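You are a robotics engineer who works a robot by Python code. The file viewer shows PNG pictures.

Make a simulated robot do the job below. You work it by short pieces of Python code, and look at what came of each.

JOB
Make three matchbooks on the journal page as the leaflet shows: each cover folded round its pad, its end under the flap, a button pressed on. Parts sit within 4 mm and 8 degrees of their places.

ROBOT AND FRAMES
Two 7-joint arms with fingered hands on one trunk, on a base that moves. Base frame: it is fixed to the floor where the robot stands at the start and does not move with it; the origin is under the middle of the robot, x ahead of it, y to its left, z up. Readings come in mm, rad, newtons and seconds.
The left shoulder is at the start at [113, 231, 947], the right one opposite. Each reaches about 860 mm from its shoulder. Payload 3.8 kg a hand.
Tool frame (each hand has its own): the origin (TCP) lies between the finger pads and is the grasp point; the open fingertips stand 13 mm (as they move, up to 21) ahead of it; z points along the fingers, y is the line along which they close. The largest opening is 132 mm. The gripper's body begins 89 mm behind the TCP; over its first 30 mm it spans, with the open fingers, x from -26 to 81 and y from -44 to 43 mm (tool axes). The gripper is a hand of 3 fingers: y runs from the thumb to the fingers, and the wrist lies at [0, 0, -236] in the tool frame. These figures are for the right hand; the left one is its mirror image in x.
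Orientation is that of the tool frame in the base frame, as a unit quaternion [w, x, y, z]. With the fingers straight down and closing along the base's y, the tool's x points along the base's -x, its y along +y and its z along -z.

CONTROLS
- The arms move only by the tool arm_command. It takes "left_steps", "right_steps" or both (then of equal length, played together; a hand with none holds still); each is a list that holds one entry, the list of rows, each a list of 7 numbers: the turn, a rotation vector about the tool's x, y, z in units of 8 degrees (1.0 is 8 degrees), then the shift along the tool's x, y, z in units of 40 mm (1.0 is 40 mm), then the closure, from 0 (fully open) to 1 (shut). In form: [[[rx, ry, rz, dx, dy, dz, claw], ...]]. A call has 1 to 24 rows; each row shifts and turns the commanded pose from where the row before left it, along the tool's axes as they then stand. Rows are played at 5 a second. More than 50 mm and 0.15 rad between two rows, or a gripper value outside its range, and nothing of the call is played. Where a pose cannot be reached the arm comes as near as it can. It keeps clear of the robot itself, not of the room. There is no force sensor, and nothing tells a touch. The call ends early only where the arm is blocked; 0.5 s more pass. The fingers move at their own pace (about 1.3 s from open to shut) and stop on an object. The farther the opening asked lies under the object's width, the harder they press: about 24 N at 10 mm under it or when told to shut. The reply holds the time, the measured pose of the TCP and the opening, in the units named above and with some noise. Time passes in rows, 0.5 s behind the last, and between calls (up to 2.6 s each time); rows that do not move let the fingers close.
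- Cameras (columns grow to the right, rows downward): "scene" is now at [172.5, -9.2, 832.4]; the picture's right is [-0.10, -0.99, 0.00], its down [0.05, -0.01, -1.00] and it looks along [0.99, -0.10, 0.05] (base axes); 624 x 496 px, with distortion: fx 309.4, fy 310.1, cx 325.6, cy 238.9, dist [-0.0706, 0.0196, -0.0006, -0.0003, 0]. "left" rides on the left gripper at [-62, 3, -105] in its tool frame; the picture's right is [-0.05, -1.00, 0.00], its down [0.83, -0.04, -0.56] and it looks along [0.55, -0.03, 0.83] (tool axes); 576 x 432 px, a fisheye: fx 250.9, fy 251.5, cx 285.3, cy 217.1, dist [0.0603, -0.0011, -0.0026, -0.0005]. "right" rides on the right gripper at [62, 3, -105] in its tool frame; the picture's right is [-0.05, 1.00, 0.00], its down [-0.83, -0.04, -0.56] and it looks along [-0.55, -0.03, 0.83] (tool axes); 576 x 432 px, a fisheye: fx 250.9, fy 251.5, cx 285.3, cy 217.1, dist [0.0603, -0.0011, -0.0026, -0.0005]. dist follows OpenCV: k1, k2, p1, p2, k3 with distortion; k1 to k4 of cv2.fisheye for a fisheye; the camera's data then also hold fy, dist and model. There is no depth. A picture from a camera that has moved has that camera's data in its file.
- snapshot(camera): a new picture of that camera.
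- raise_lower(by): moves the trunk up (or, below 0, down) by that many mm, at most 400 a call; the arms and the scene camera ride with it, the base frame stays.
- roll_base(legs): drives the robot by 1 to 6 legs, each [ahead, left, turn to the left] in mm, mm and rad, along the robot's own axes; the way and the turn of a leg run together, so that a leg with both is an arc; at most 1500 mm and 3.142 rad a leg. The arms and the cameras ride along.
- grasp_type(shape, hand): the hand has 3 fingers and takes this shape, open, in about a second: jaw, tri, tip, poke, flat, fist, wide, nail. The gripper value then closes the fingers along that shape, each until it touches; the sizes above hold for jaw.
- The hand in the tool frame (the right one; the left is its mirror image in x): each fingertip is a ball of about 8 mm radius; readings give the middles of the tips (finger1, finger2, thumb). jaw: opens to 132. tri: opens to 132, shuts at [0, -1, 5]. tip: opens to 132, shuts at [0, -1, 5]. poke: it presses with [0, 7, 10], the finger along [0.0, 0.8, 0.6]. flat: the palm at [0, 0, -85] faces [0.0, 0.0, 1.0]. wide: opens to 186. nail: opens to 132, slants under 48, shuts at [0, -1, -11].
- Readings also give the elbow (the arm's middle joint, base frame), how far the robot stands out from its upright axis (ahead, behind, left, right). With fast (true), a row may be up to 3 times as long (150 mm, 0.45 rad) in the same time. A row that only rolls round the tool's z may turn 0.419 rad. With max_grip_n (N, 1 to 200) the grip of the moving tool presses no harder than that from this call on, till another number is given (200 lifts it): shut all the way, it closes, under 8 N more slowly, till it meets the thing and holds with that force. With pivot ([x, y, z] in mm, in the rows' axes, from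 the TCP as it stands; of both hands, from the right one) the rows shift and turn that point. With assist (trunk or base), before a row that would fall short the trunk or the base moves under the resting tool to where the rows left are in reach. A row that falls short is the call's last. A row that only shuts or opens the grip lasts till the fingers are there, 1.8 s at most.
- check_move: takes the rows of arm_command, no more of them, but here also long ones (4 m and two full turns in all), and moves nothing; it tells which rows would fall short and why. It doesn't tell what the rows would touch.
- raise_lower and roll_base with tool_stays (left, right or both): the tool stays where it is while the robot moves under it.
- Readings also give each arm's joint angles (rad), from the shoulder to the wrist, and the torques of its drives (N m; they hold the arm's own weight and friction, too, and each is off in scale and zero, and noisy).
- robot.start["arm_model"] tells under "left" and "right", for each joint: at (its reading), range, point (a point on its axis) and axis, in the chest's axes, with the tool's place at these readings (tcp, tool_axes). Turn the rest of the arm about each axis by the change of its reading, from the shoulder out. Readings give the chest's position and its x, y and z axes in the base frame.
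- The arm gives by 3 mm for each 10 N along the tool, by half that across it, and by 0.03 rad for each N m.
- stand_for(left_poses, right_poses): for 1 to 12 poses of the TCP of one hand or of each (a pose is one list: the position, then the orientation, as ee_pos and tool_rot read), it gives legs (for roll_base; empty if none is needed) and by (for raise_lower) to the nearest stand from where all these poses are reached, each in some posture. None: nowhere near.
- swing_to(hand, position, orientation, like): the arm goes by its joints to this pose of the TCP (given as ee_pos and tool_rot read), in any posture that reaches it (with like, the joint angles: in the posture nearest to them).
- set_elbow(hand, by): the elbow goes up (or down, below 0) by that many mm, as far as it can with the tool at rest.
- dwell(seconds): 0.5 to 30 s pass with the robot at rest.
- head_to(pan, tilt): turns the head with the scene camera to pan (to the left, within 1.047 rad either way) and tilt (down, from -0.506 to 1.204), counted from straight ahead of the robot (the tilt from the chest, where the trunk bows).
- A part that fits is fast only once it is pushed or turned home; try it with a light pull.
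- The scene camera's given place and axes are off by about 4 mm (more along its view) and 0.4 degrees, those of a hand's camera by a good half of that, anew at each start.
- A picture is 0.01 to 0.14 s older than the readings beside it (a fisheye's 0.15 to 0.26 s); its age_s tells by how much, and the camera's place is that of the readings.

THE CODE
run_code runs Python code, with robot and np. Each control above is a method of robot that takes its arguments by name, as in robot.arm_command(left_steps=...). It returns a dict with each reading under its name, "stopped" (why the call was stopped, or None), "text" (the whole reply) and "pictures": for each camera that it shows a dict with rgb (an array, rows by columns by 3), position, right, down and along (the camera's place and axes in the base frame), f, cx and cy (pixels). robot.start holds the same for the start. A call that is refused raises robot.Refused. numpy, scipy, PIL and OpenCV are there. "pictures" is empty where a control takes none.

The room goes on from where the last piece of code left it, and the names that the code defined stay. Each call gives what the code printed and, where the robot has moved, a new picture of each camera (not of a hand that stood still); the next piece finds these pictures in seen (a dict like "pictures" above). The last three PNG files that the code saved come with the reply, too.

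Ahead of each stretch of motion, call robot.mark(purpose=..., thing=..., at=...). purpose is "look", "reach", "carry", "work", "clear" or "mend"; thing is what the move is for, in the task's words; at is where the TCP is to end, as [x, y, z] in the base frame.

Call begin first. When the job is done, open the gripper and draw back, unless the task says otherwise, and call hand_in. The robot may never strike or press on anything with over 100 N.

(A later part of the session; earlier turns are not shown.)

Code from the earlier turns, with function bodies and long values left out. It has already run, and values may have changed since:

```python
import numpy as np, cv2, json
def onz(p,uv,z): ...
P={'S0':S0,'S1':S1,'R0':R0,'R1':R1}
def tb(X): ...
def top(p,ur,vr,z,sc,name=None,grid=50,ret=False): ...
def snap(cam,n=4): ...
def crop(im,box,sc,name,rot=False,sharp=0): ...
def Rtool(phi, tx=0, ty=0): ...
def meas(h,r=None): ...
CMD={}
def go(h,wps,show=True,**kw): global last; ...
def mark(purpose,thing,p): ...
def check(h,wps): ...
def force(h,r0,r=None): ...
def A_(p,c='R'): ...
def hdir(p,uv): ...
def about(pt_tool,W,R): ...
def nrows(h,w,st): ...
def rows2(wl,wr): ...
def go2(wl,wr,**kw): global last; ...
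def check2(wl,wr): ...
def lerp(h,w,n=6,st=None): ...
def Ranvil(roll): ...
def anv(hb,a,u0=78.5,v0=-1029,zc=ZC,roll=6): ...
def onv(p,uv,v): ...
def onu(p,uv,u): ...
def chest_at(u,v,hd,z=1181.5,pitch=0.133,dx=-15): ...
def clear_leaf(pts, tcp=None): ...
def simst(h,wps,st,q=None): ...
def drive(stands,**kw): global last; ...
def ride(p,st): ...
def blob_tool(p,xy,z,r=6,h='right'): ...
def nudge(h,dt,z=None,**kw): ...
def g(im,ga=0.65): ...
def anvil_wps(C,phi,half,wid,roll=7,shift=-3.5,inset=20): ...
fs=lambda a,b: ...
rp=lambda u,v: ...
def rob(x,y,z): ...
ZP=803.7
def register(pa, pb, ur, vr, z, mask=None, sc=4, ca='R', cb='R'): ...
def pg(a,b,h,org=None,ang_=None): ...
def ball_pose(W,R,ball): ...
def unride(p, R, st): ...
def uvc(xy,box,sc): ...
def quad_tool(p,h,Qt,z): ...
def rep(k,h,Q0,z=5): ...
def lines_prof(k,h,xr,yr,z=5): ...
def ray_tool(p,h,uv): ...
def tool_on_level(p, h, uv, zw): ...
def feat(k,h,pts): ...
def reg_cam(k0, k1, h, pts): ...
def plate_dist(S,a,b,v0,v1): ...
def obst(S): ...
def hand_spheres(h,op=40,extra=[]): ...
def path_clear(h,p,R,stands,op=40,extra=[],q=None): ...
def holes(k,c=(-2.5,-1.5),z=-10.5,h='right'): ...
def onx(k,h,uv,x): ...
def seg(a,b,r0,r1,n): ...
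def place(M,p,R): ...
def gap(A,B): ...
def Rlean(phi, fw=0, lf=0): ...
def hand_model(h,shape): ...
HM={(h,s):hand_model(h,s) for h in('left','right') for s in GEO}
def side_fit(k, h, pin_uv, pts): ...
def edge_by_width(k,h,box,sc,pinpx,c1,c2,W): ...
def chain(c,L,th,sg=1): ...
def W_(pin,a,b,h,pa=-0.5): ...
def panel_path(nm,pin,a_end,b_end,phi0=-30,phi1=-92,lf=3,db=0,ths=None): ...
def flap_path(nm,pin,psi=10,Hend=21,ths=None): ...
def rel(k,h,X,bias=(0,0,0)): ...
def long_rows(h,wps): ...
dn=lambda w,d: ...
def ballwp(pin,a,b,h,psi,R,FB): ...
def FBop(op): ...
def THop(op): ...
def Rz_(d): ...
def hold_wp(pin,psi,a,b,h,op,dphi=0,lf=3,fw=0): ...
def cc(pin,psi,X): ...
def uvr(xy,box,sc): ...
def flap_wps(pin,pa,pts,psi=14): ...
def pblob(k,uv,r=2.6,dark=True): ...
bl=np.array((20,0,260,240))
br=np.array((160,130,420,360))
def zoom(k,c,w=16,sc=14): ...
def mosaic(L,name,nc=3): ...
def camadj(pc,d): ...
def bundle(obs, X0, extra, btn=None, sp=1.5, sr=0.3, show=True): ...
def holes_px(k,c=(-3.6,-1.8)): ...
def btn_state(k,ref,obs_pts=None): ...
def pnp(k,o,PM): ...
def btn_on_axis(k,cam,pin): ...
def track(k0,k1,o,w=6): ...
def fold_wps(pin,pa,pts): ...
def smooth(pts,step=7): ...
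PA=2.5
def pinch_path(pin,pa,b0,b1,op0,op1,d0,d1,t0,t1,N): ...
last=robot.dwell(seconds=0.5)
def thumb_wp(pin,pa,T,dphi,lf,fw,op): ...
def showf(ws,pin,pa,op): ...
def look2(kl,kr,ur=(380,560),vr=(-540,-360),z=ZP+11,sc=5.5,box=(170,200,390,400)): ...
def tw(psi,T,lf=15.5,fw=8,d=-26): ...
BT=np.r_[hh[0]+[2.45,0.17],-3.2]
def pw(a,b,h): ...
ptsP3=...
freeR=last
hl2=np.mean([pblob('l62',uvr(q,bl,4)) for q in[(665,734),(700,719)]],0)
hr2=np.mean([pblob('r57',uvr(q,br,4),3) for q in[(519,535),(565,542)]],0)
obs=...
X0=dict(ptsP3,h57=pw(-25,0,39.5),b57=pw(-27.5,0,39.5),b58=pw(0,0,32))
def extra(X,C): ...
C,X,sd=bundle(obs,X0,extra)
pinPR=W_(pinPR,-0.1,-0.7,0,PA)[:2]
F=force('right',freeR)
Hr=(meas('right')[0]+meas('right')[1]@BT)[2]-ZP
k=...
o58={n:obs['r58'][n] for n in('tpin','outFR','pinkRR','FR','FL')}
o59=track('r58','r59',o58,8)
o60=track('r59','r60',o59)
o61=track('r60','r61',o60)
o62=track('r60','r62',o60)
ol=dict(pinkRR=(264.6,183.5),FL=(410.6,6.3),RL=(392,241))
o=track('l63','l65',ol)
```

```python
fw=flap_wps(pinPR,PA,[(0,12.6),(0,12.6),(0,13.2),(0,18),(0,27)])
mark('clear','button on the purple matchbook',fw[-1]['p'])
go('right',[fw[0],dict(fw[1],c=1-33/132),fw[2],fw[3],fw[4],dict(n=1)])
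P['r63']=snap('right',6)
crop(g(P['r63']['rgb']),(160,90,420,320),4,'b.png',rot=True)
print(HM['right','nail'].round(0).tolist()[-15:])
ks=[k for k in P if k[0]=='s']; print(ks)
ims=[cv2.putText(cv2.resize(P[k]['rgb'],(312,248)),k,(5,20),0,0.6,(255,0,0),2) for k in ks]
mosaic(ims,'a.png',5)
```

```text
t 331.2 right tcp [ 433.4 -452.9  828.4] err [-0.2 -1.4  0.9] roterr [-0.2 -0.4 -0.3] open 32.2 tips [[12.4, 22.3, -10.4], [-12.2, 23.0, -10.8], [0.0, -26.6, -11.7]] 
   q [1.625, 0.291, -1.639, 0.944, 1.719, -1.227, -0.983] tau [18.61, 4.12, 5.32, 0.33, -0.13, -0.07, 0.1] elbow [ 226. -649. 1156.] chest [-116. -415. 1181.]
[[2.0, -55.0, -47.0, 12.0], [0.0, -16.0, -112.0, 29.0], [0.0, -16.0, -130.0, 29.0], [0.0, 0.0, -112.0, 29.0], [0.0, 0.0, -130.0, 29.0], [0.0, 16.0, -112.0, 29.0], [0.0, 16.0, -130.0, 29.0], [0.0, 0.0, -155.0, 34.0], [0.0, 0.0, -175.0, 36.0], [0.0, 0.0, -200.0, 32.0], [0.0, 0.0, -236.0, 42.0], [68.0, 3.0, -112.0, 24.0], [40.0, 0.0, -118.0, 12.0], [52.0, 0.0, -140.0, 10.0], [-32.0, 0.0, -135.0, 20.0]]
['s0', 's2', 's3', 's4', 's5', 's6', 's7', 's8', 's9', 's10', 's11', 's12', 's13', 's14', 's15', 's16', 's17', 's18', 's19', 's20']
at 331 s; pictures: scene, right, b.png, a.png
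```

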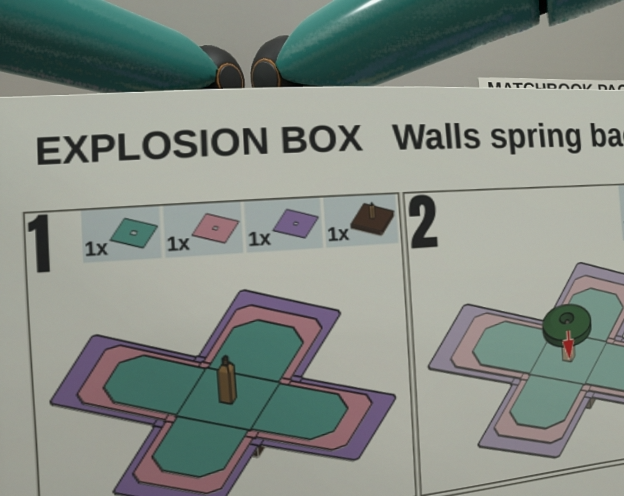

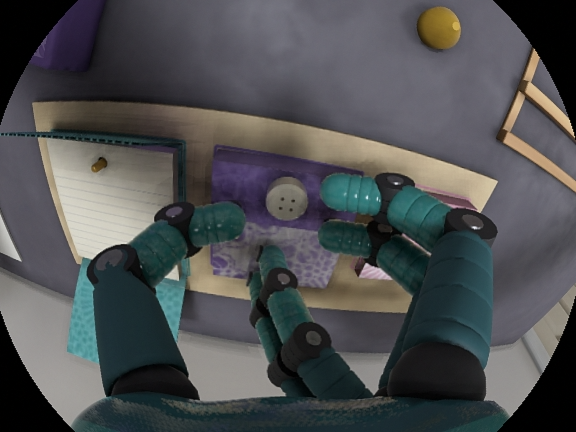

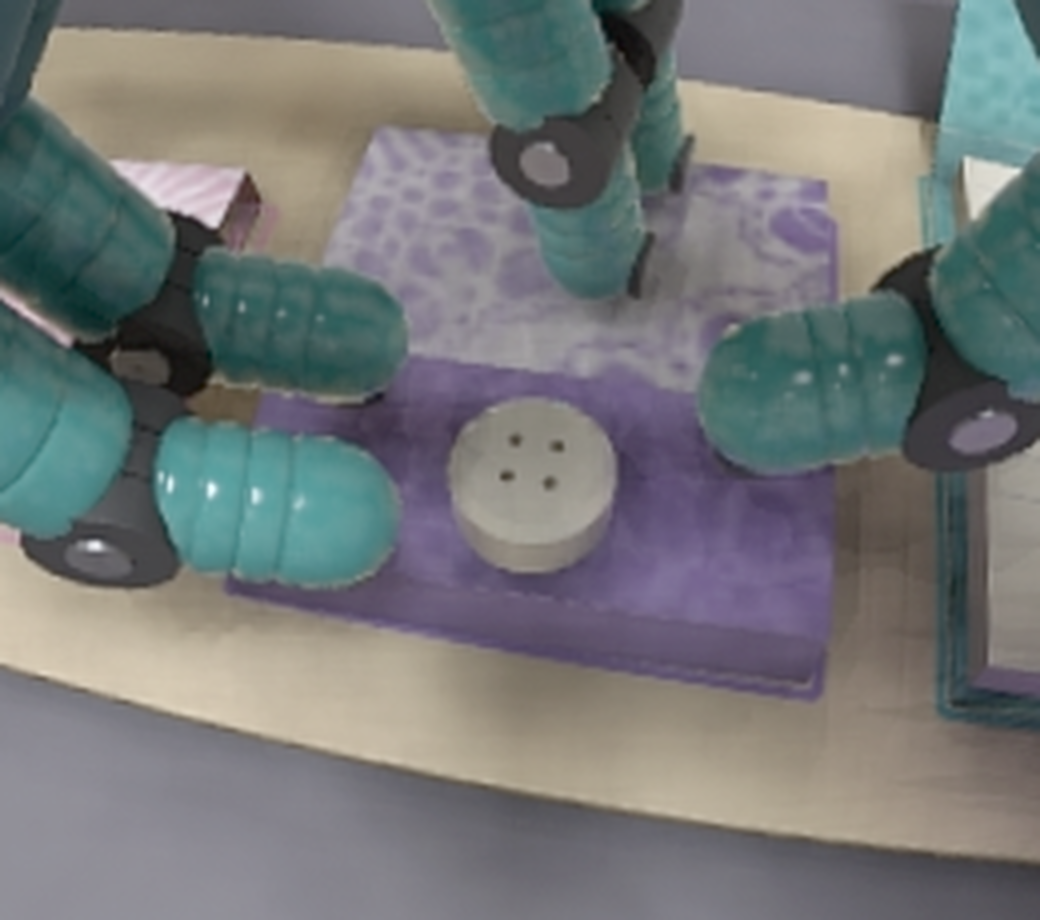

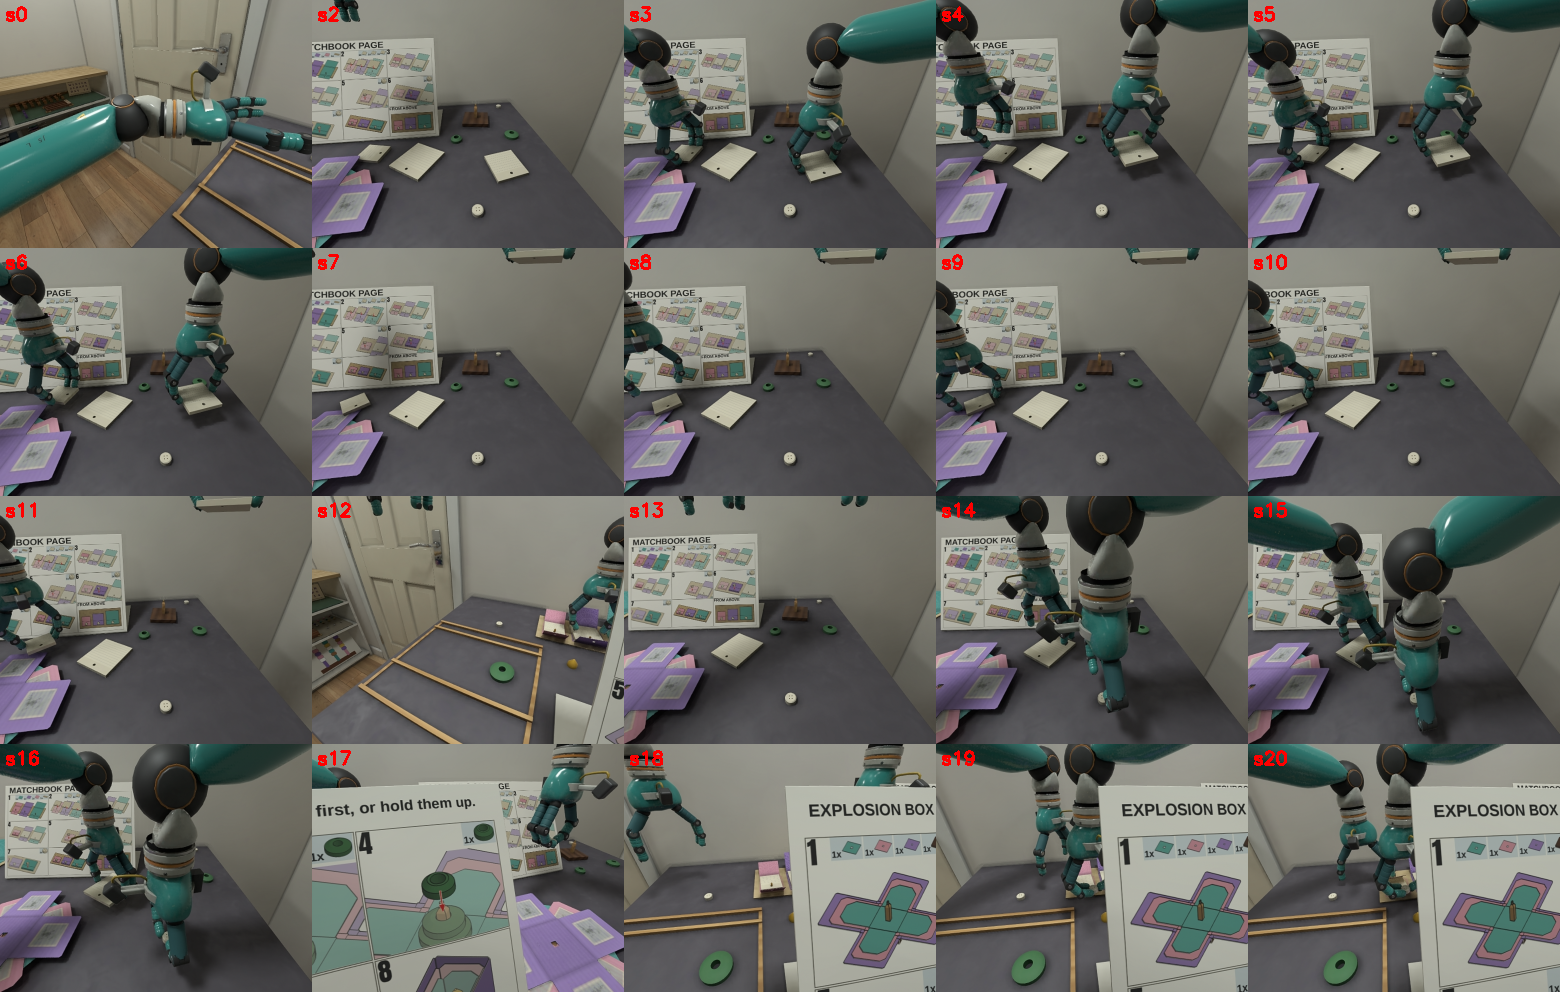

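```python
crop(g(P['s16']['rgb']),(190,0,470,470),2.4,'a.png')
crop(g(P['s13']['rgb']),(300,170,440,290),8,'b.png')
ps=A_(P['s13'],'S'); print(tb(ps['position']))
```

```text
[  -23.745 -1202.614  1065.712]
at 331 s; pictures: a.png, b.png
```

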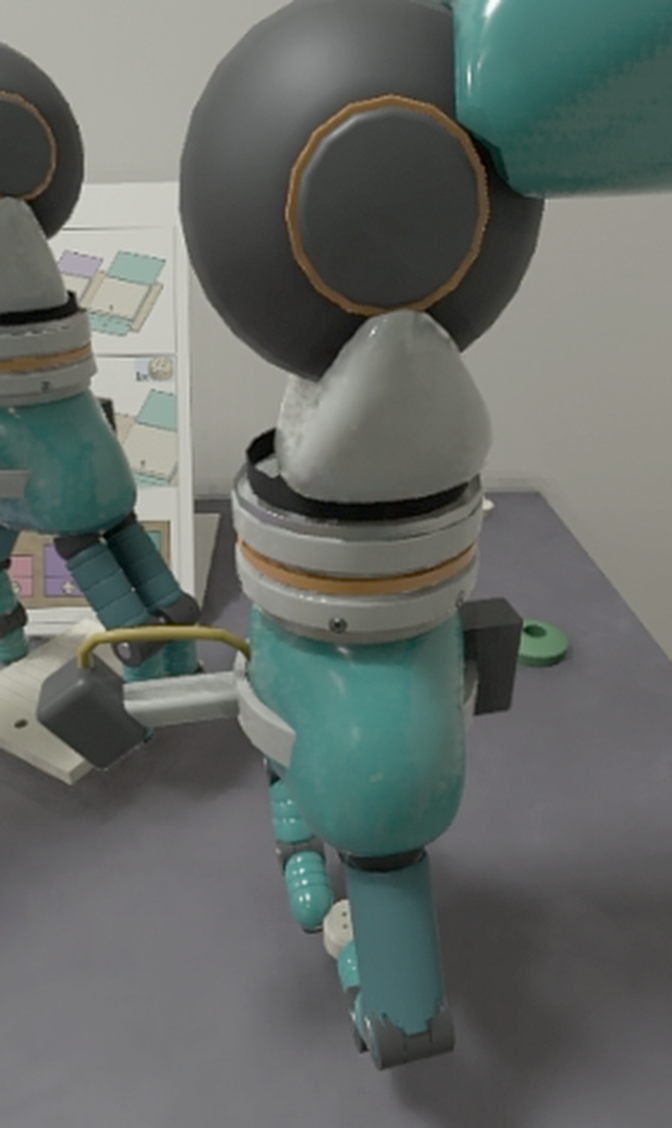

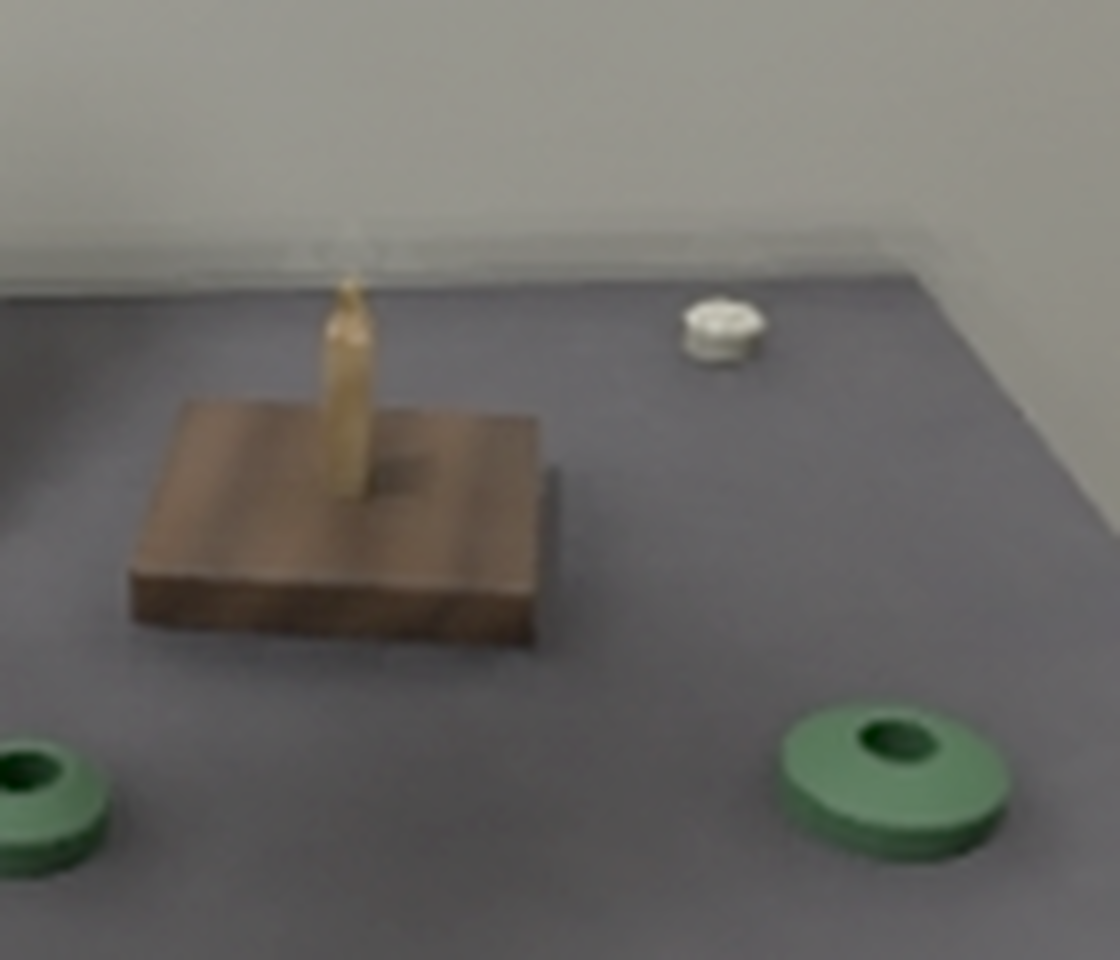

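```python
print('B3',tb(onz(ps,(300+722/8-.5,170+318/8-.5),810.2)),'edge',tb(onz(ps,(300+700/8-.5,170+282/8-.5),801)),'corner',tb(onz(ps,(300+915/8-.5,170+276/8-.5),801)))
pb=tb(onz(ps,(300+350/8-.5,170+490/8-.5),816)); print('post',pb,onv(ps,(300+350/8-.5,170+280/8-.5),pb[1]))
st3=(-102,-1133,15); legs3=[(-100,-1010,-5),st3]
tR=dict(p=np.array([358,-590,925.]),R=Rtool(95)); tL=dict(p=np.array([358,-385,925.]),R=Rlean(-96,0,0))
print('gap',gap(place(HM['left','open'],tL['p'],tL['R']),place(HM['right','nail'],tR['p'],tR['R']))[0])
print('gap way',[round(gap(place(HM['left','open'],a['p'],a['R']),place(HM['right','nail'],b['p'],b['R']))[0]) for a,b in zip(lerp('left',tL,8),lerp('right',tR,8))])
for lg in (legs3,[st3]):
    path_clear('left',tL['p'],tL['R'],lg,132); qq=path_clear('right',tR['p'],tR['R'],lg,33)
for ph in(100,110,120):
    R3=Rlean(ph,4,0); simst('right',[dict(p=np.array([560,-1375,850.]),R=R3),dict(p=np.array([572,-1375,795.]),R=R3)],st3,qq)
    S=place(HM['right','nail'],(572,-1375,797),R3); print('wall',(620-S[:,0]-S[:,3]).min().round(1))
```

```text
B3 [  567.109 -1366.901   810.2  ] edge [  614.136 -1372.68    801.   ] corner [  614.788 -1434.794   801.   ]
post [  463.512 -1257.899   816.   ] [  472.308 -1257.899   862.38 ]
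gap 75.01564359964651
gap way [4, 1, 6, 17, 32, 45, 60, 75]
left ik e 0.1 [ 1.68  0.76 -1.5   1.68  1.65 -1.35 -0.34] {'front': 64, 'strut': 56, 'match': 72, 'wall': 192, 'table': 110, 'base u max': -99}
right ik e 0.1 [ 1.74  0.9  -1.65  1.68  1.74 -1.25 -0.65] {'front': 65, 'strut': 56, 'match': 48, 'wall': 167, 'table': 110, 'base u max': -99}
left ik e 0.1 [ 1.68  0.76 -1.5   1.68  1.65 -1.35 -0.34] {'front': 20, 'strut': 8, 'match': 88, 'wall': 192, 'table': 110, 'base u max': -99}
right ik e 0.1 [ 1.74  0.9  -1.65  1.68  1.74 -1.25 -0.65] {'front': 54, 'strut': 46, 'match': 48, 'wall': 167, 'table': 110, 'base u max': -99}
[  560. -1375.   850.] q [ 1.47  1.05 -1.66  1.04  1.82 -1.12 -1.24] e 0.1 elbow [  284. -1481.  1190.] wrist [  543. -1375.  1086.] sh [  -14. -1355.  1193.] leaf 624
[  572. -1375.   795.] q [ 1.37  0.92 -1.65  0.82  1.85 -1.07 -1.34] e 0.0 elbow [  291. -1452.  1148.] wrist [  555. -1375.  1031.] sh [  -15. -1356.  1192.] leaf 623
wall 6.0
[  560. -1375.   850.] q [ 1.46  1.05 -1.66  1.04  1.81 -1.13 -1.41] e 0.1 elbow [  284. -1482.  1189.] wrist [  543. -1375.  1086.] sh [  -14. -1355.  1193.] leaf 624
[  572. -1375.   795.] q [ 1.37  0.92 -1.64  0.82  1.84 -1.07 -1.52] e 0.0 elbow [  291. -1453.  1148.] wrist [  555. -1375.  1031.] sh [  -15. -1356.  1192.] leaf 623
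wall 7.4
[  560. -1375.   850.] q [ 1.46  1.05 -1.65  1.03  1.81 -1.13 -1.59] e 0.0 elbow [  284. -1482.  1189.] wrist [  543. -1375.  1086.] sh [  -14. -1355.  1193.] leaf 624
[  572. -1375.   795.] q [ 1.37  0.92 -1.64  0.82  1.83 -1.08 -1.69] e 0.0 elbow [  291. -1453.  1147.] wrist [  555. -1375.  1031.] sh [  -15. -1356.  1192.] leaf 623
wall 9.8
at 331 s; pictures: none, as the robot has not moved
```

```python
pl_,Rl_=CMD['left']; pr_,Rr_=CMD['right']
WL=[dict(p=pl_+[0,0,12]),dict(p=pl_+[0,0,40]),dict(p=pl_+[-15,0,68]),dict(tL,n=4)]
WR=[dict(p=pr_+[-3,0,16]),dict(p=pr_+[-14,-8,44]),dict(p=pr_+[-32,-38,68]),dict(tR,n=4)]
print([round(gap(place(HM['left','open'],a['p'],a.get('R',Rl_)),place(HM['right','nail'],b['p'],b.get('R',Rr_)))[0]) for a,b in list(zip(WL,WR))[:3]+list(zip(lerp('left',tL,4,(WL[2]['p'],Rl_)),lerp('right',tR,4,(WR[2]['p'],Rr_))))])
mark('clear','purple matchbook',tR['p'])
go2(WL,WR)
P['l66']=snap('left',4)
pl=A_(P['l66'],'L'); pl['rgb']=g(pl['rgb']); top(pl,(380,600),(-640,-300),ZP+11,3,'a.png',grid=20)
```

```text
[13, 23, 32, 28, 35, 54, 75]
t 333.4 left tcp [ 359.4 -385.4  924.9] err [ 1.4 -0.4 -0.1] roterr [-0.4 -0.1  0.1] open 132.1 tips [[-12.1, 73.3, 6.3], [11.9, 73.9, 5.2], [0.9, -75.1, 3.7]] 
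   q [1.682, 0.766, -1.515, 1.681, 1.658, -1.333, -0.34] tau [14.64, 4.4, 7.6, -1.04, 0.15, -0.07, -0.06] elbow [ 261. -106. 1228.] chest [-116. -414. 1181.]
t 333.4 right tcp [ 357.4 -590.1  924.9] err [-0.6 -0.1 -0.1] roterr [ 0.2 -0.4 -0.2] open 32.8 tips [[11.5, 24.2, -11.0], [-11.4, 24.9, -11.0], [-0.3, -24.1, -11.2]] 
   q [1.742, 0.899, -1.653, 1.691, 1.731, -1.236, -0.641] tau [15.33, 3.48, 6.97, 0.37, -0.09, -0.12, 0.02] elbow [ 181. -814. 1250.] chest [-116. -414. 1181.]
at 333 s; pictures: scene, right, left, a.png
```

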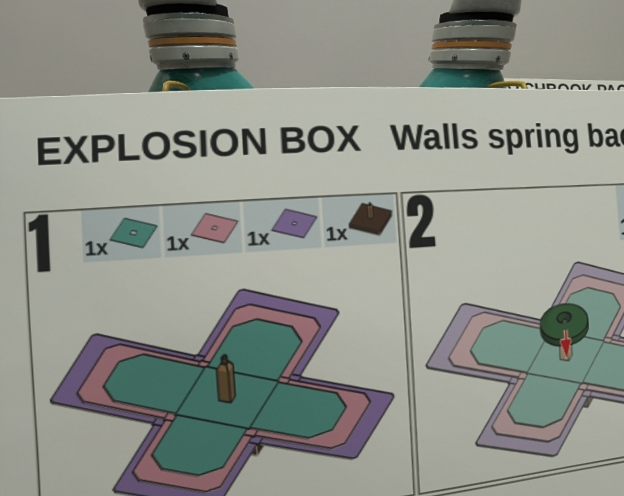

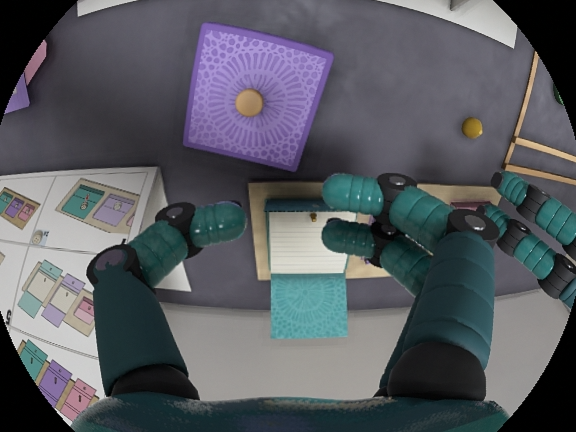

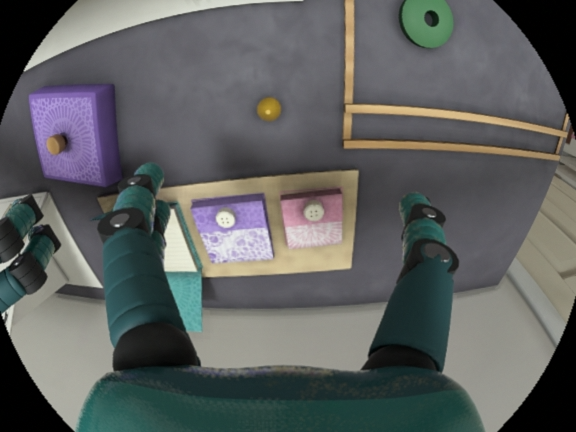

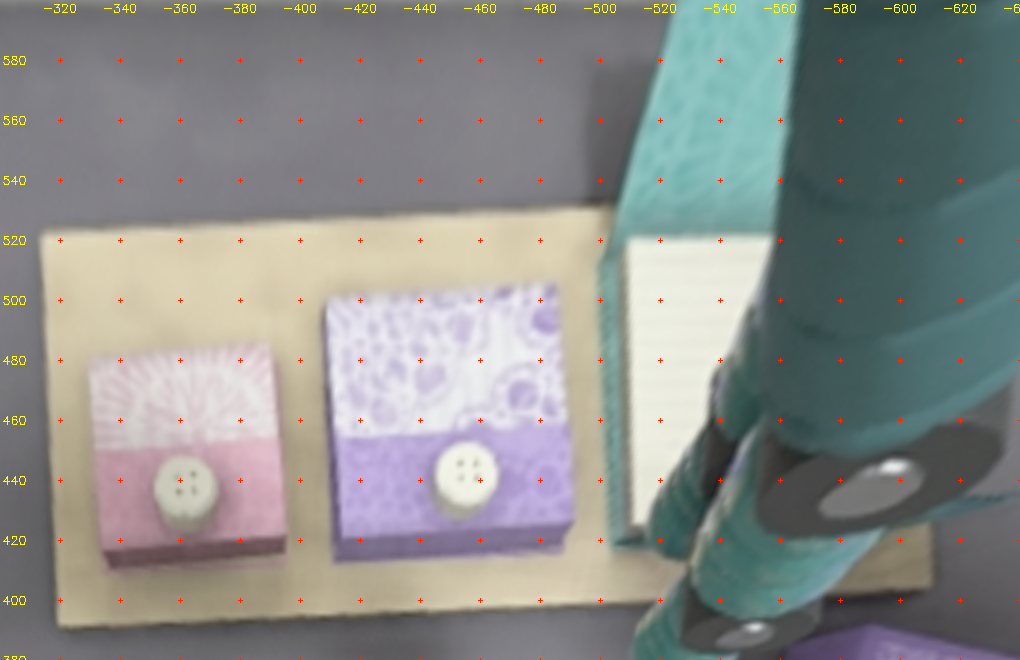

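```python
mark('reach','button for the teal matchbook',(570,-1372,797))
drive([(-104,-1010,-5),(-106,-1130,15)])
P['r64']=snap('right',6); P['s21']=snap('scene',6)
pr=A_(P['r64'],'R'); pq=dict(pr); pq['rgb']=g(pr['rgb'])
top(pq,(420,680),(-1470,-1200),801,3.6,'a.png',grid=20)
```

```text
t 340.7 stopped None base uv [ -108.6 -1132.5] hd 14.7 chest z 1181.7 out [519.0, 280.0, 407.0, 447.0]
  left tcp [ 311.  -948.2  924.3] open 132.1 jaw q [1.681, 0.764, -1.515, 1.679, 1.662, -1.333, -0.344] elbow [ 128. -720. 1224.]
  right tcp [  379.2 -1140.4   923.3] open 32.8 nail q [1.74, 0.897, -1.653, 1.688, 1.733, -1.237, -0.644] elbow [  288. -1410.  1251.]
at 341 s; pictures: scene, right, left, a.png
```

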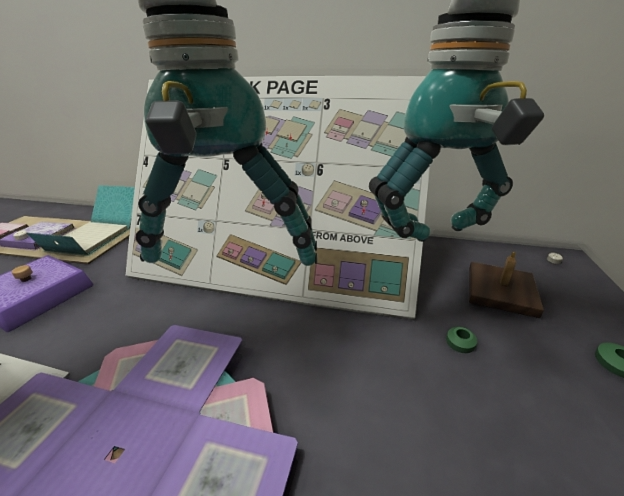

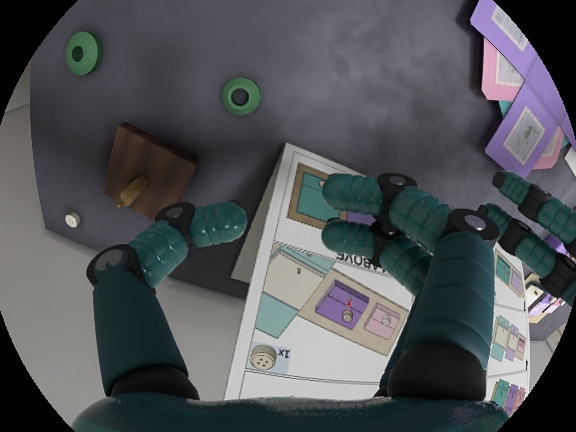

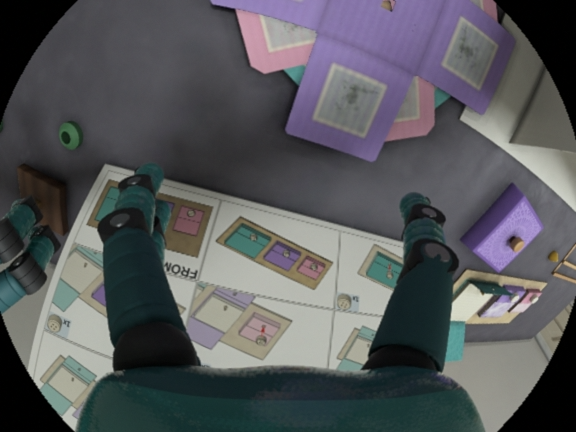

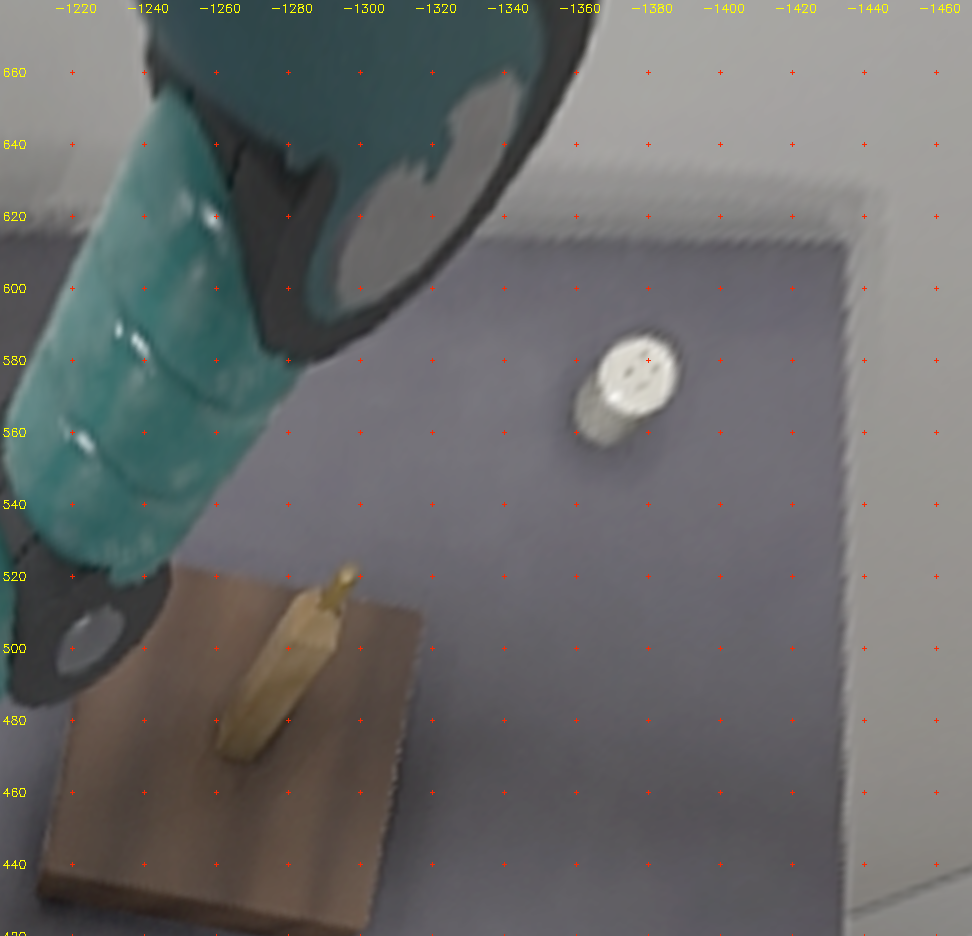

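```python
R3=Rlean(115,4,0); B3=np.array([566.5,-1369,810.2])
pk=about((-1,1,-12),B3,R3); print(pk)
ws=[dict(p=np.array([405,-1250,918.])),dict(p=np.array([480,-1335,895.]),R=R3),dict(p=np.array([540,-1366,858.])),dict(p=np.r_[pk[:2]-[2,0],820],step=25),dict(n=1)]
p,R=CMD['right']
for w in ws[:4]:
    R=w.get('R',R); S=place(HM['right','nail'],w['p'],R); print({k:round((d-S[:,3]).min()) for k,d in obst(S[:,:3]).items()},'post',round((np.linalg.norm(S[:,:3]-np.c_[np.full(len(S),468),np.full(len(S),-1258),np.clip(S[:,2],801,862)],axis=1)-S[:,3]).min()))
print(check('right',ws))
go('right',ws)
P['r65']=snap('right',6)
pr=A_(P['r65'],'R'); pq=dict(pr); pq['rgb']=g(pr['rgb'])
top(pq,(500,640),(-1440,-1300),810.2,6,'a.png',grid=20)
```

```text
[  566.855 -1370.329   798.195]
{'front': 466, 'strut': 448, 'match': 87, 'wall': 166, 'table': 120} post 80
{'front': 574, 'strut': 553, 'match': 136, 'wall': 100, 'table': 95} post 62
{'front': 628, 'strut': 605, 'match': 179, 'wall': 40, 'table': 58} post 79
{'front': 643, 'strut': 617, 'match': 188, 'wall': 16, 'table': 20} post 87
every row is in reach
right fingertips at the last pose, as now bent (base frame): [[1626.0, -844.0, 831.0], [1645.0, -829.0, 832.0], [1665.0, -876.0, 834.0]]
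t 343.3 right tcp [  565.1 -1371.4   820.4] err [ 0.2 -1.1  0.4] roterr [-0.2  0.2  0.1] open 32.8 tips [[11.5, 24.2, -11.0], [-11.4, 24.9, -11.0], [-0.3, -24.1, -11.2]] 
   q [1.401, 0.939, -1.614, 0.855, 1.813, -1.127, -1.581] tau [17.29, 6.85, 4.52, 0.16, -0.29, 0.14, 0.15] elbow [  281. -1458.  1160.] chest [ -124. -1136.  1182.]
at 343 s; pictures: scene, right, a.png
```

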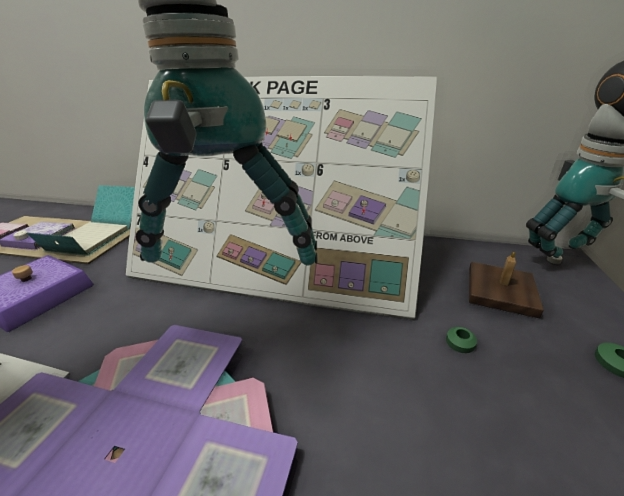

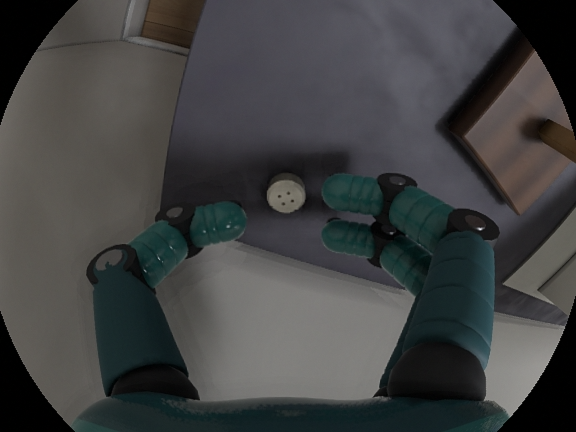

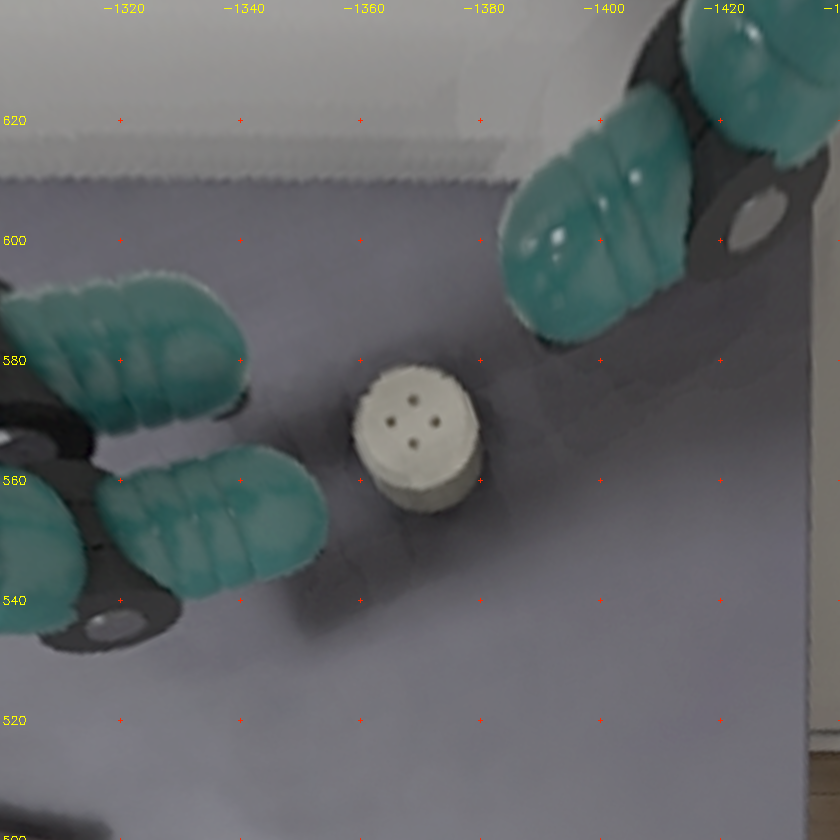

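```python
B3=rel('r65','right',np.array([569.7,-1368.8,810.2])); print(B3)
pk=about((-1,1,-12),B3,R3); p2=np.r_[pk[:2],795.5]; print(p2)
S=place(HM['right','nail'],p2,R3); print('wall',(620-S[:,0]-S[:,3]).min().round(1))
mark('reach','button for the teal matchbook',p2)
f0=last
go('right',[dict(p=np.r_[pk[:2],810]),dict(p=np.r_[pk[:2],802]),dict(p=p2,n=2)]); print(force('right',f0).round(1))
P['r66']=snap('right',3); print(holes('r66',(-2.5,1)))
go('right',[dict(c=1.0),dict(n=3)],max_grip_n=6)
P['r67']=snap('right',4); print(holes('r67',(-3.2,-1)))
crop(g(P['r67']['rgb']),(220,160,360,270),6,'a.png',rot=True)
```

```text
[  571.562 -1368.55    806.175]
[  571.917 -1369.879   795.5  ]
wall 8.6
t 344.4 right tcp [  573.3 -1369.9   797.6] err [ 1.4 -0.   2.1] roterr [-0.2  0.2  0.1] open 32.9 tips [[11.5, 24.2, -11.0], [-11.4, 24.9, -11.0], [-0.3, -24.1, -11.2]] 
   q [1.36, 0.855, -1.59, 0.71, 1.822, -1.119, -1.653] tau [16.08, 6.26, 4.25, -0.44, -0.29, 0.14, 0.08] elbow [  285. -1435.  1140.] chest [ -124. -1136.  1182.]
[-0.3  0.3  1.7]
(array([-1.62,  0.94]), np.float64(3.788), 4)
t 346.2 right tcp [  573.1 -1369.9   797.5] err [ 1.2 -0.1  2. ] roterr [-0.2  0.2  0.1] open 11.5 tips [[12.3, 14.9, -11.3], [-12.5, 9.4, -10.4], [-0.2, -16.8, -12.1]] 
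   q [1.36, 0.857, -1.592, 0.71, 1.822, -1.121, -1.653] tau [15.76, 6.82, 3.65, -0.33, -0.41, 0.02, 0.08] elbow [  285. -1435.  1140.] chest [ -124. -1136.  1182.]
(array([-1.12, -0.76]), np.float64(3.525), 4)
at 346 s; pictures: scene, right, a.png
```

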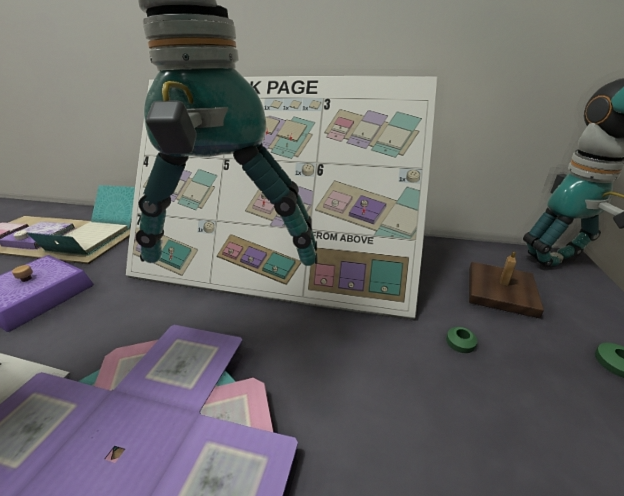

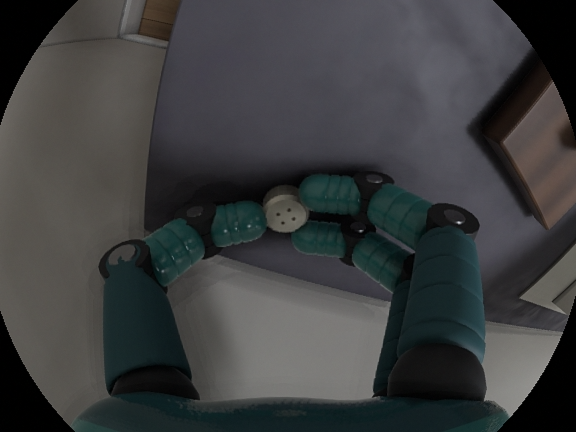

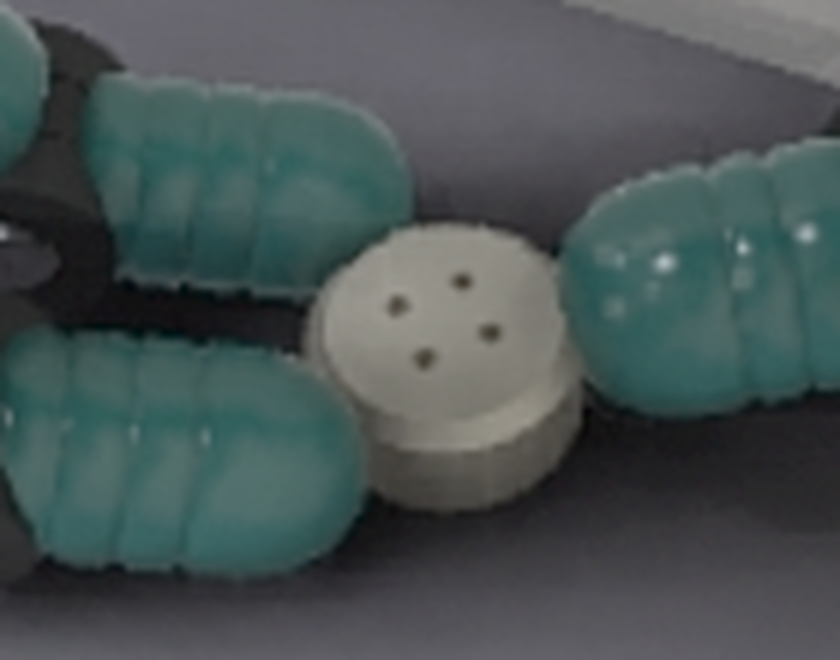

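```python
p,R=CMD['right']
mark('carry','button for the teal matchbook',(357,-561,865))
go('right',[dict(p=p+[0,0,3]),dict(p=p+[-1,0,10]),dict(p=p+[-3,0,18]),dict(p=p+[-6,0,26]),dict(n=1)])
P['r68']=snap('right',4); print(holes('r68',(-2,-1)))
crop(g(P['r68']['rgb']),(220,160,360,270),6,'a.png',rot=True)
```

```text
t 347.7 right tcp [  566.7 -1369.8   822.1] err [0.8 0.1 0.6] roterr [-0.1 -0.1  0. ] open 11.0 tips [[12.3, 14.1, -10.0], [-12.5, 9.4, -10.4], [-0.2, -16.8, -12.1]] 
   q [1.417, 0.941, -1.641, 0.857, 1.833, -1.117, -1.583] tau [17.53, 6.45, 5.04, -0.1, -0.27, -0.04, 0.12] elbow [  283. -1457.  1162.] chest [ -123. -1136.  1181.]
(array([-0.71, -0.77]), np.float64(3.646), 4)
at 348 s; pictures: scene, right, a.png
```

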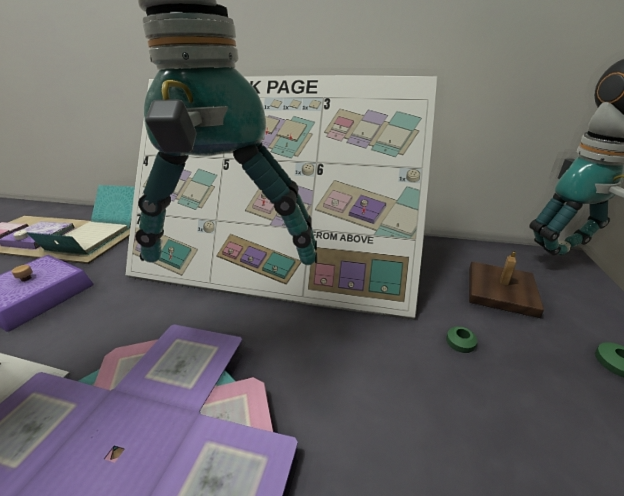

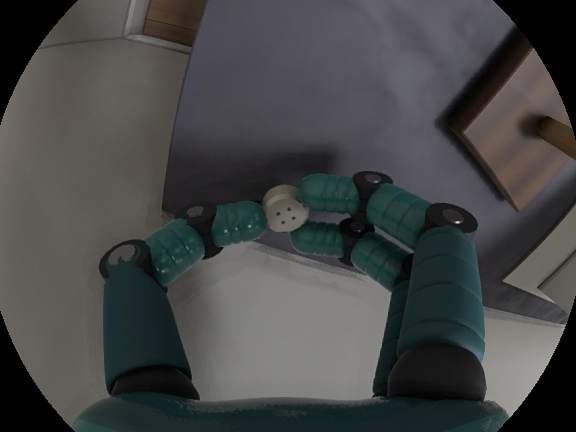

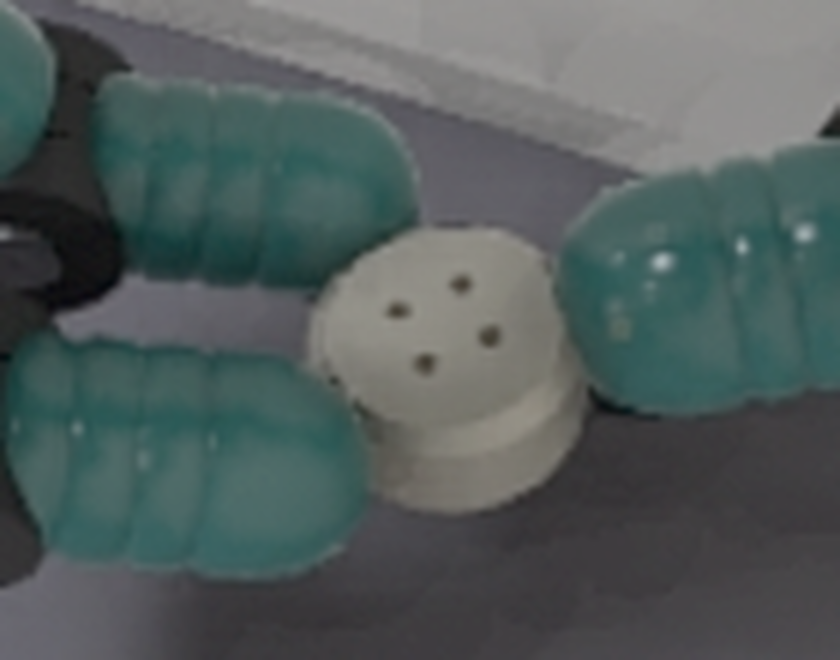

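```python
pinT=np.array([436.8,-558.5])
def teal_pts(b0=6.0):
    base=[(151,60,-28,0,8),(147,56.5,-29,0,8),(137,62,-35,0,7.5),(124,69,-43,0,6.5),(111,73.5,-51,0,5.5),(98,75.5,-59,0,4),(81.5,75.5,-69,0,2.5),(63,72,-81,0,1),(47,63.5,-92,0.5,0),(39.5,49,-100,1,0),(38,35,-104,1.5,0),(38,20.5,-105,2.5,0)]
    na=[1,1,1,1,1,1,0.97,0.87,0.7,0.5,0.28,0.05]; out=[]; b=b0
    for i,(a,h,phi,lf,fw) in enumerate(base):
        if i>1: b+=8*np.radians(phi-base[i-1][2])*(na[i]+na[i-1])/2
        out.append((a,b,h,phi,lf,fw))
    return out
ptsT=teal_pts(); fT=fold_wps(pinT,PA,ptsT)
for w,q in zip(fT,ptsT):
    S=place(HM['left','open'],w['p'],w['R']); print(np.round(q,1),'thumb',cc(pinT,PA,w['p']+w['R']@THop(132)).round(0),'wall',(620-S[:,0]-S[:,3]).min().round(0),'gap',round(gap(S,place(HM['right','nail'],flap_wps(pinT,PA,[(-72,60)])[0]['p'],Rtool(104)))[0]))
for st in[(-100,-524,-5),(-100,-545,-5),(-100,-535,-3)]:
    print(st); simst('left',[fT[i] for i in(1,3,5,8,11)],st,[1.6,0.4,-1.53,0.7,1.75,-1.35,0.16]); simst('right',flap_wps(pinT,PA,[(-50,25),(0,6)],psi=9),st,[1.64,0.42,-1.68,1.32,1.65,-1.16,-0.74])
```

```text
[151.   6.  60. -28.   0.   8.] thumb [26. 87. 43.] wall 14.0 gap 50
[147.    6.   56.5 -29.    0.    8. ] thumb [24. 89. 40.] wall 18.0 gap 47
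[137.    5.2  62.  -35.    0.    7.5] thumb [ 23. 100.  48.] wall 26.0 gap 35
[124.    4.   69.  -43.    0.    6.5] thumb [ 24. 114.  59.] wall 36.0 gap 21
[111.    2.9  73.5 -51.    0.    5.5] thumb [ 27. 126.  66.] wall 47.0 gap 13
[ 98.    1.8  75.5 -59.    0.    4. ] thumb [ 32. 136.  72.] wall 57.0 gap 11
[ 81.5   0.4  75.5 -69.    0.    2.5] thumb [ 39. 144.  75.] wall 72.0 gap 13
[ 63.   -1.1  72.  -81.    0.    1. ] thumb [ 52. 148.  73.] wall 74.0 gap 21
[ 47.   -2.3  63.5 -92.    0.5   0. ] thumb [ 64. 146.  63.] wall 73.0 gap 31
[  39.5   -3.    49.  -100.     1.     0. ] thumb [ 77. 142.  47.] wall 70.0 gap 42
[  38.    -3.2   35.  -104.     1.5    0. ] thumb [ 86. 138.  32.] wall 67.0 gap 50
[  38.    -3.2   20.5 -105.     2.5    0. ] thumb [ 88. 138.  15.] wall 66.0 gap 50
(-100, -524, -5)
[ 522. -502.  857.] q [ 1.61  0.41 -1.59  0.83  1.64 -1.2   0.38] e 0.0 elbow [ 270. -316. 1168.] wrist [ 490. -504. 1091.] sh [ -52. -291. 1196.] leaf 118
[ 512. -492.  872.] q [ 1.63  0.48 -1.58  0.93  1.65 -1.23  0.16] e 0.0 elbow [ 272. -297. 1180.] wrist [ 485. -493. 1107.] sh [ -52. -291. 1197.] leaf 134
[ 504. -484.  882.] q [ 1.64  0.51 -1.56  0.95  1.68 -1.28 -0.13] e 0.0 elbow [ 272. -289. 1186.] wrist [ 487. -485. 1118.] sh [ -52. -291. 1197.] leaf 140
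[ 495. -485.  872.] q [ 1.61  0.48 -1.53  0.88  1.72 -1.33 -0.77] e 0.0 elbow [ 271. -296. 1174.] wrist [ 495. -483. 1108.] sh [ -52. -291. 1196.] leaf 129
[ 503. -490.  826.] q [ 1.53  0.4  -1.52  0.73  1.71 -1.26 -1.08] e 0.1 elbow [ 267. -314. 1142.] wrist [ 502. -480. 1062.] sh [ -52. -290. 1195.] leaf 99
[ 386. -560.  826.] q [ 1.64  0.41 -1.67  1.26  1.67 -1.17 -0.7 ] e 0.0 elbow [ 229. -789. 1174.] wrist [ 386. -560. 1062.] sh [ -93. -762. 1197.] leaf 107
[ 436. -558.  806.] q [ 1.59  0.25 -1.65  0.87  1.72 -1.21 -0.94] e 0.0 elbow [ 226. -746. 1145.] wrist [ 436. -558. 1043.] sh [ -93. -762. 1196.] leaf 83
(-100, -545, -5)
[ 522. -502.  857.] q [ 1.61  0.48 -1.6   0.9   1.63 -1.19  0.39] e 0.0 elbow [ 271. -316. 1171.] wrist [ 490. -504. 1091.] sh [ -52. -312. 1196.] leaf 119
[ 512. -492.  872.] q [ 1.62  0.54 -1.58  0.99  1.65 -1.22  0.16] e 0.0 elbow [ 271. -298. 1183.] wrist [ 485. -493. 1107.] sh [ -52. -312. 1196.] leaf 133
[ 504. -484.  882.] q [ 1.63  0.57 -1.57  1.01  1.68 -1.27 -0.14] e 0.0 elbow [ 271. -290. 1188.] wrist [ 487. -485. 1118.] sh [ -52. -312. 1197.] leaf 139
[ 495. -485.  872.] q [ 1.6   0.54 -1.53  0.94  1.72 -1.32 -0.77] e 0.0 elbow [ 271. -297. 1176.] wrist [ 495. -483. 1108.] sh [ -52. -312. 1196.] leaf 128
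[ 503. -490.  826.] q [ 1.52  0.46 -1.52  0.8   1.7  -1.25 -1.08] e 0.1 elbow [ 268. -313. 1144.] wrist [ 502. -480. 1062.] sh [ -52. -311. 1194.] leaf 100
[ 386. -560.  826.] q [ 1.65  0.35 -1.67  1.2   1.68 -1.18 -0.69] e 0.0 elbow [ 230. -791. 1171.] wrist [ 386. -560. 1062.] sh [ -93. -783. 1197.] leaf 105
[ 436. -558.  806.] q [ 1.6   0.18 -1.64  0.79  1.72 -1.22 -0.95] e 0.0 elbow [ 224. -745. 1141.] wrist [ 436. -558. 1043.] sh [ -93. -783. 1196.] leaf 79
(-100, -535, -3)
[ 522. -502.  857.] q [ 1.62  0.38 -1.59  0.79  1.64 -1.2   0.34] e 0.0 elbow [ 261. -325. 1166.] wrist [ 490. -504. 1091.] sh [ -60. -300. 1196.] leaf 112
[ 512. -492.  872.] q [ 1.63  0.45 -1.58  0.89  1.66 -1.24  0.12] e 0.0 elbow [ 263. -305. 1178.] wrist [ 485. -493. 1107.] sh [ -60. -300. 1197.] leaf 128
[ 504. -484.  882.] q [ 1.64  0.48 -1.56  0.91  1.69 -1.29 -0.17] e 0.0 elbow [ 264. -297. 1183.] wrist [ 487. -485. 1118.] sh [ -60. -300. 1197.] leaf 134
[ 495. -485.  872.] q [ 1.61  0.44 -1.52  0.83  1.72 -1.34 -0.81] e 0.0 elbow [ 263. -305. 1172.] wrist [ 495. -483. 1108.] sh [ -60. -300. 1196.] leaf 123
[ 503. -490.  826.] q [ 1.54  0.35 -1.51  0.67  1.71 -1.27 -1.13] e 0.0 elbow [ 258. -326. 1139.] wrist [ 502. -480. 1062.] sh [ -60. -300. 1195.] leaf 90
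[ 386. -560.  826.] q [ 1.64  0.42 -1.68  1.28  1.67 -1.17 -0.66] e 0.0 elbow [ 238. -794. 1175.] wrist [ 386. -560. 1062.] sh [ -85. -773. 1197.] leaf 112
[ 436. -558.  806.] q [ 1.59  0.28 -1.65  0.91  1.72 -1.2  -0.89] e 0.0 elbow [ 235. -754. 1147.] wrist [ 436. -558. 1043.] sh [ -85. -773. 1196.] leaf 86
at 348 s; pictures: none, as the robot has not moved
```

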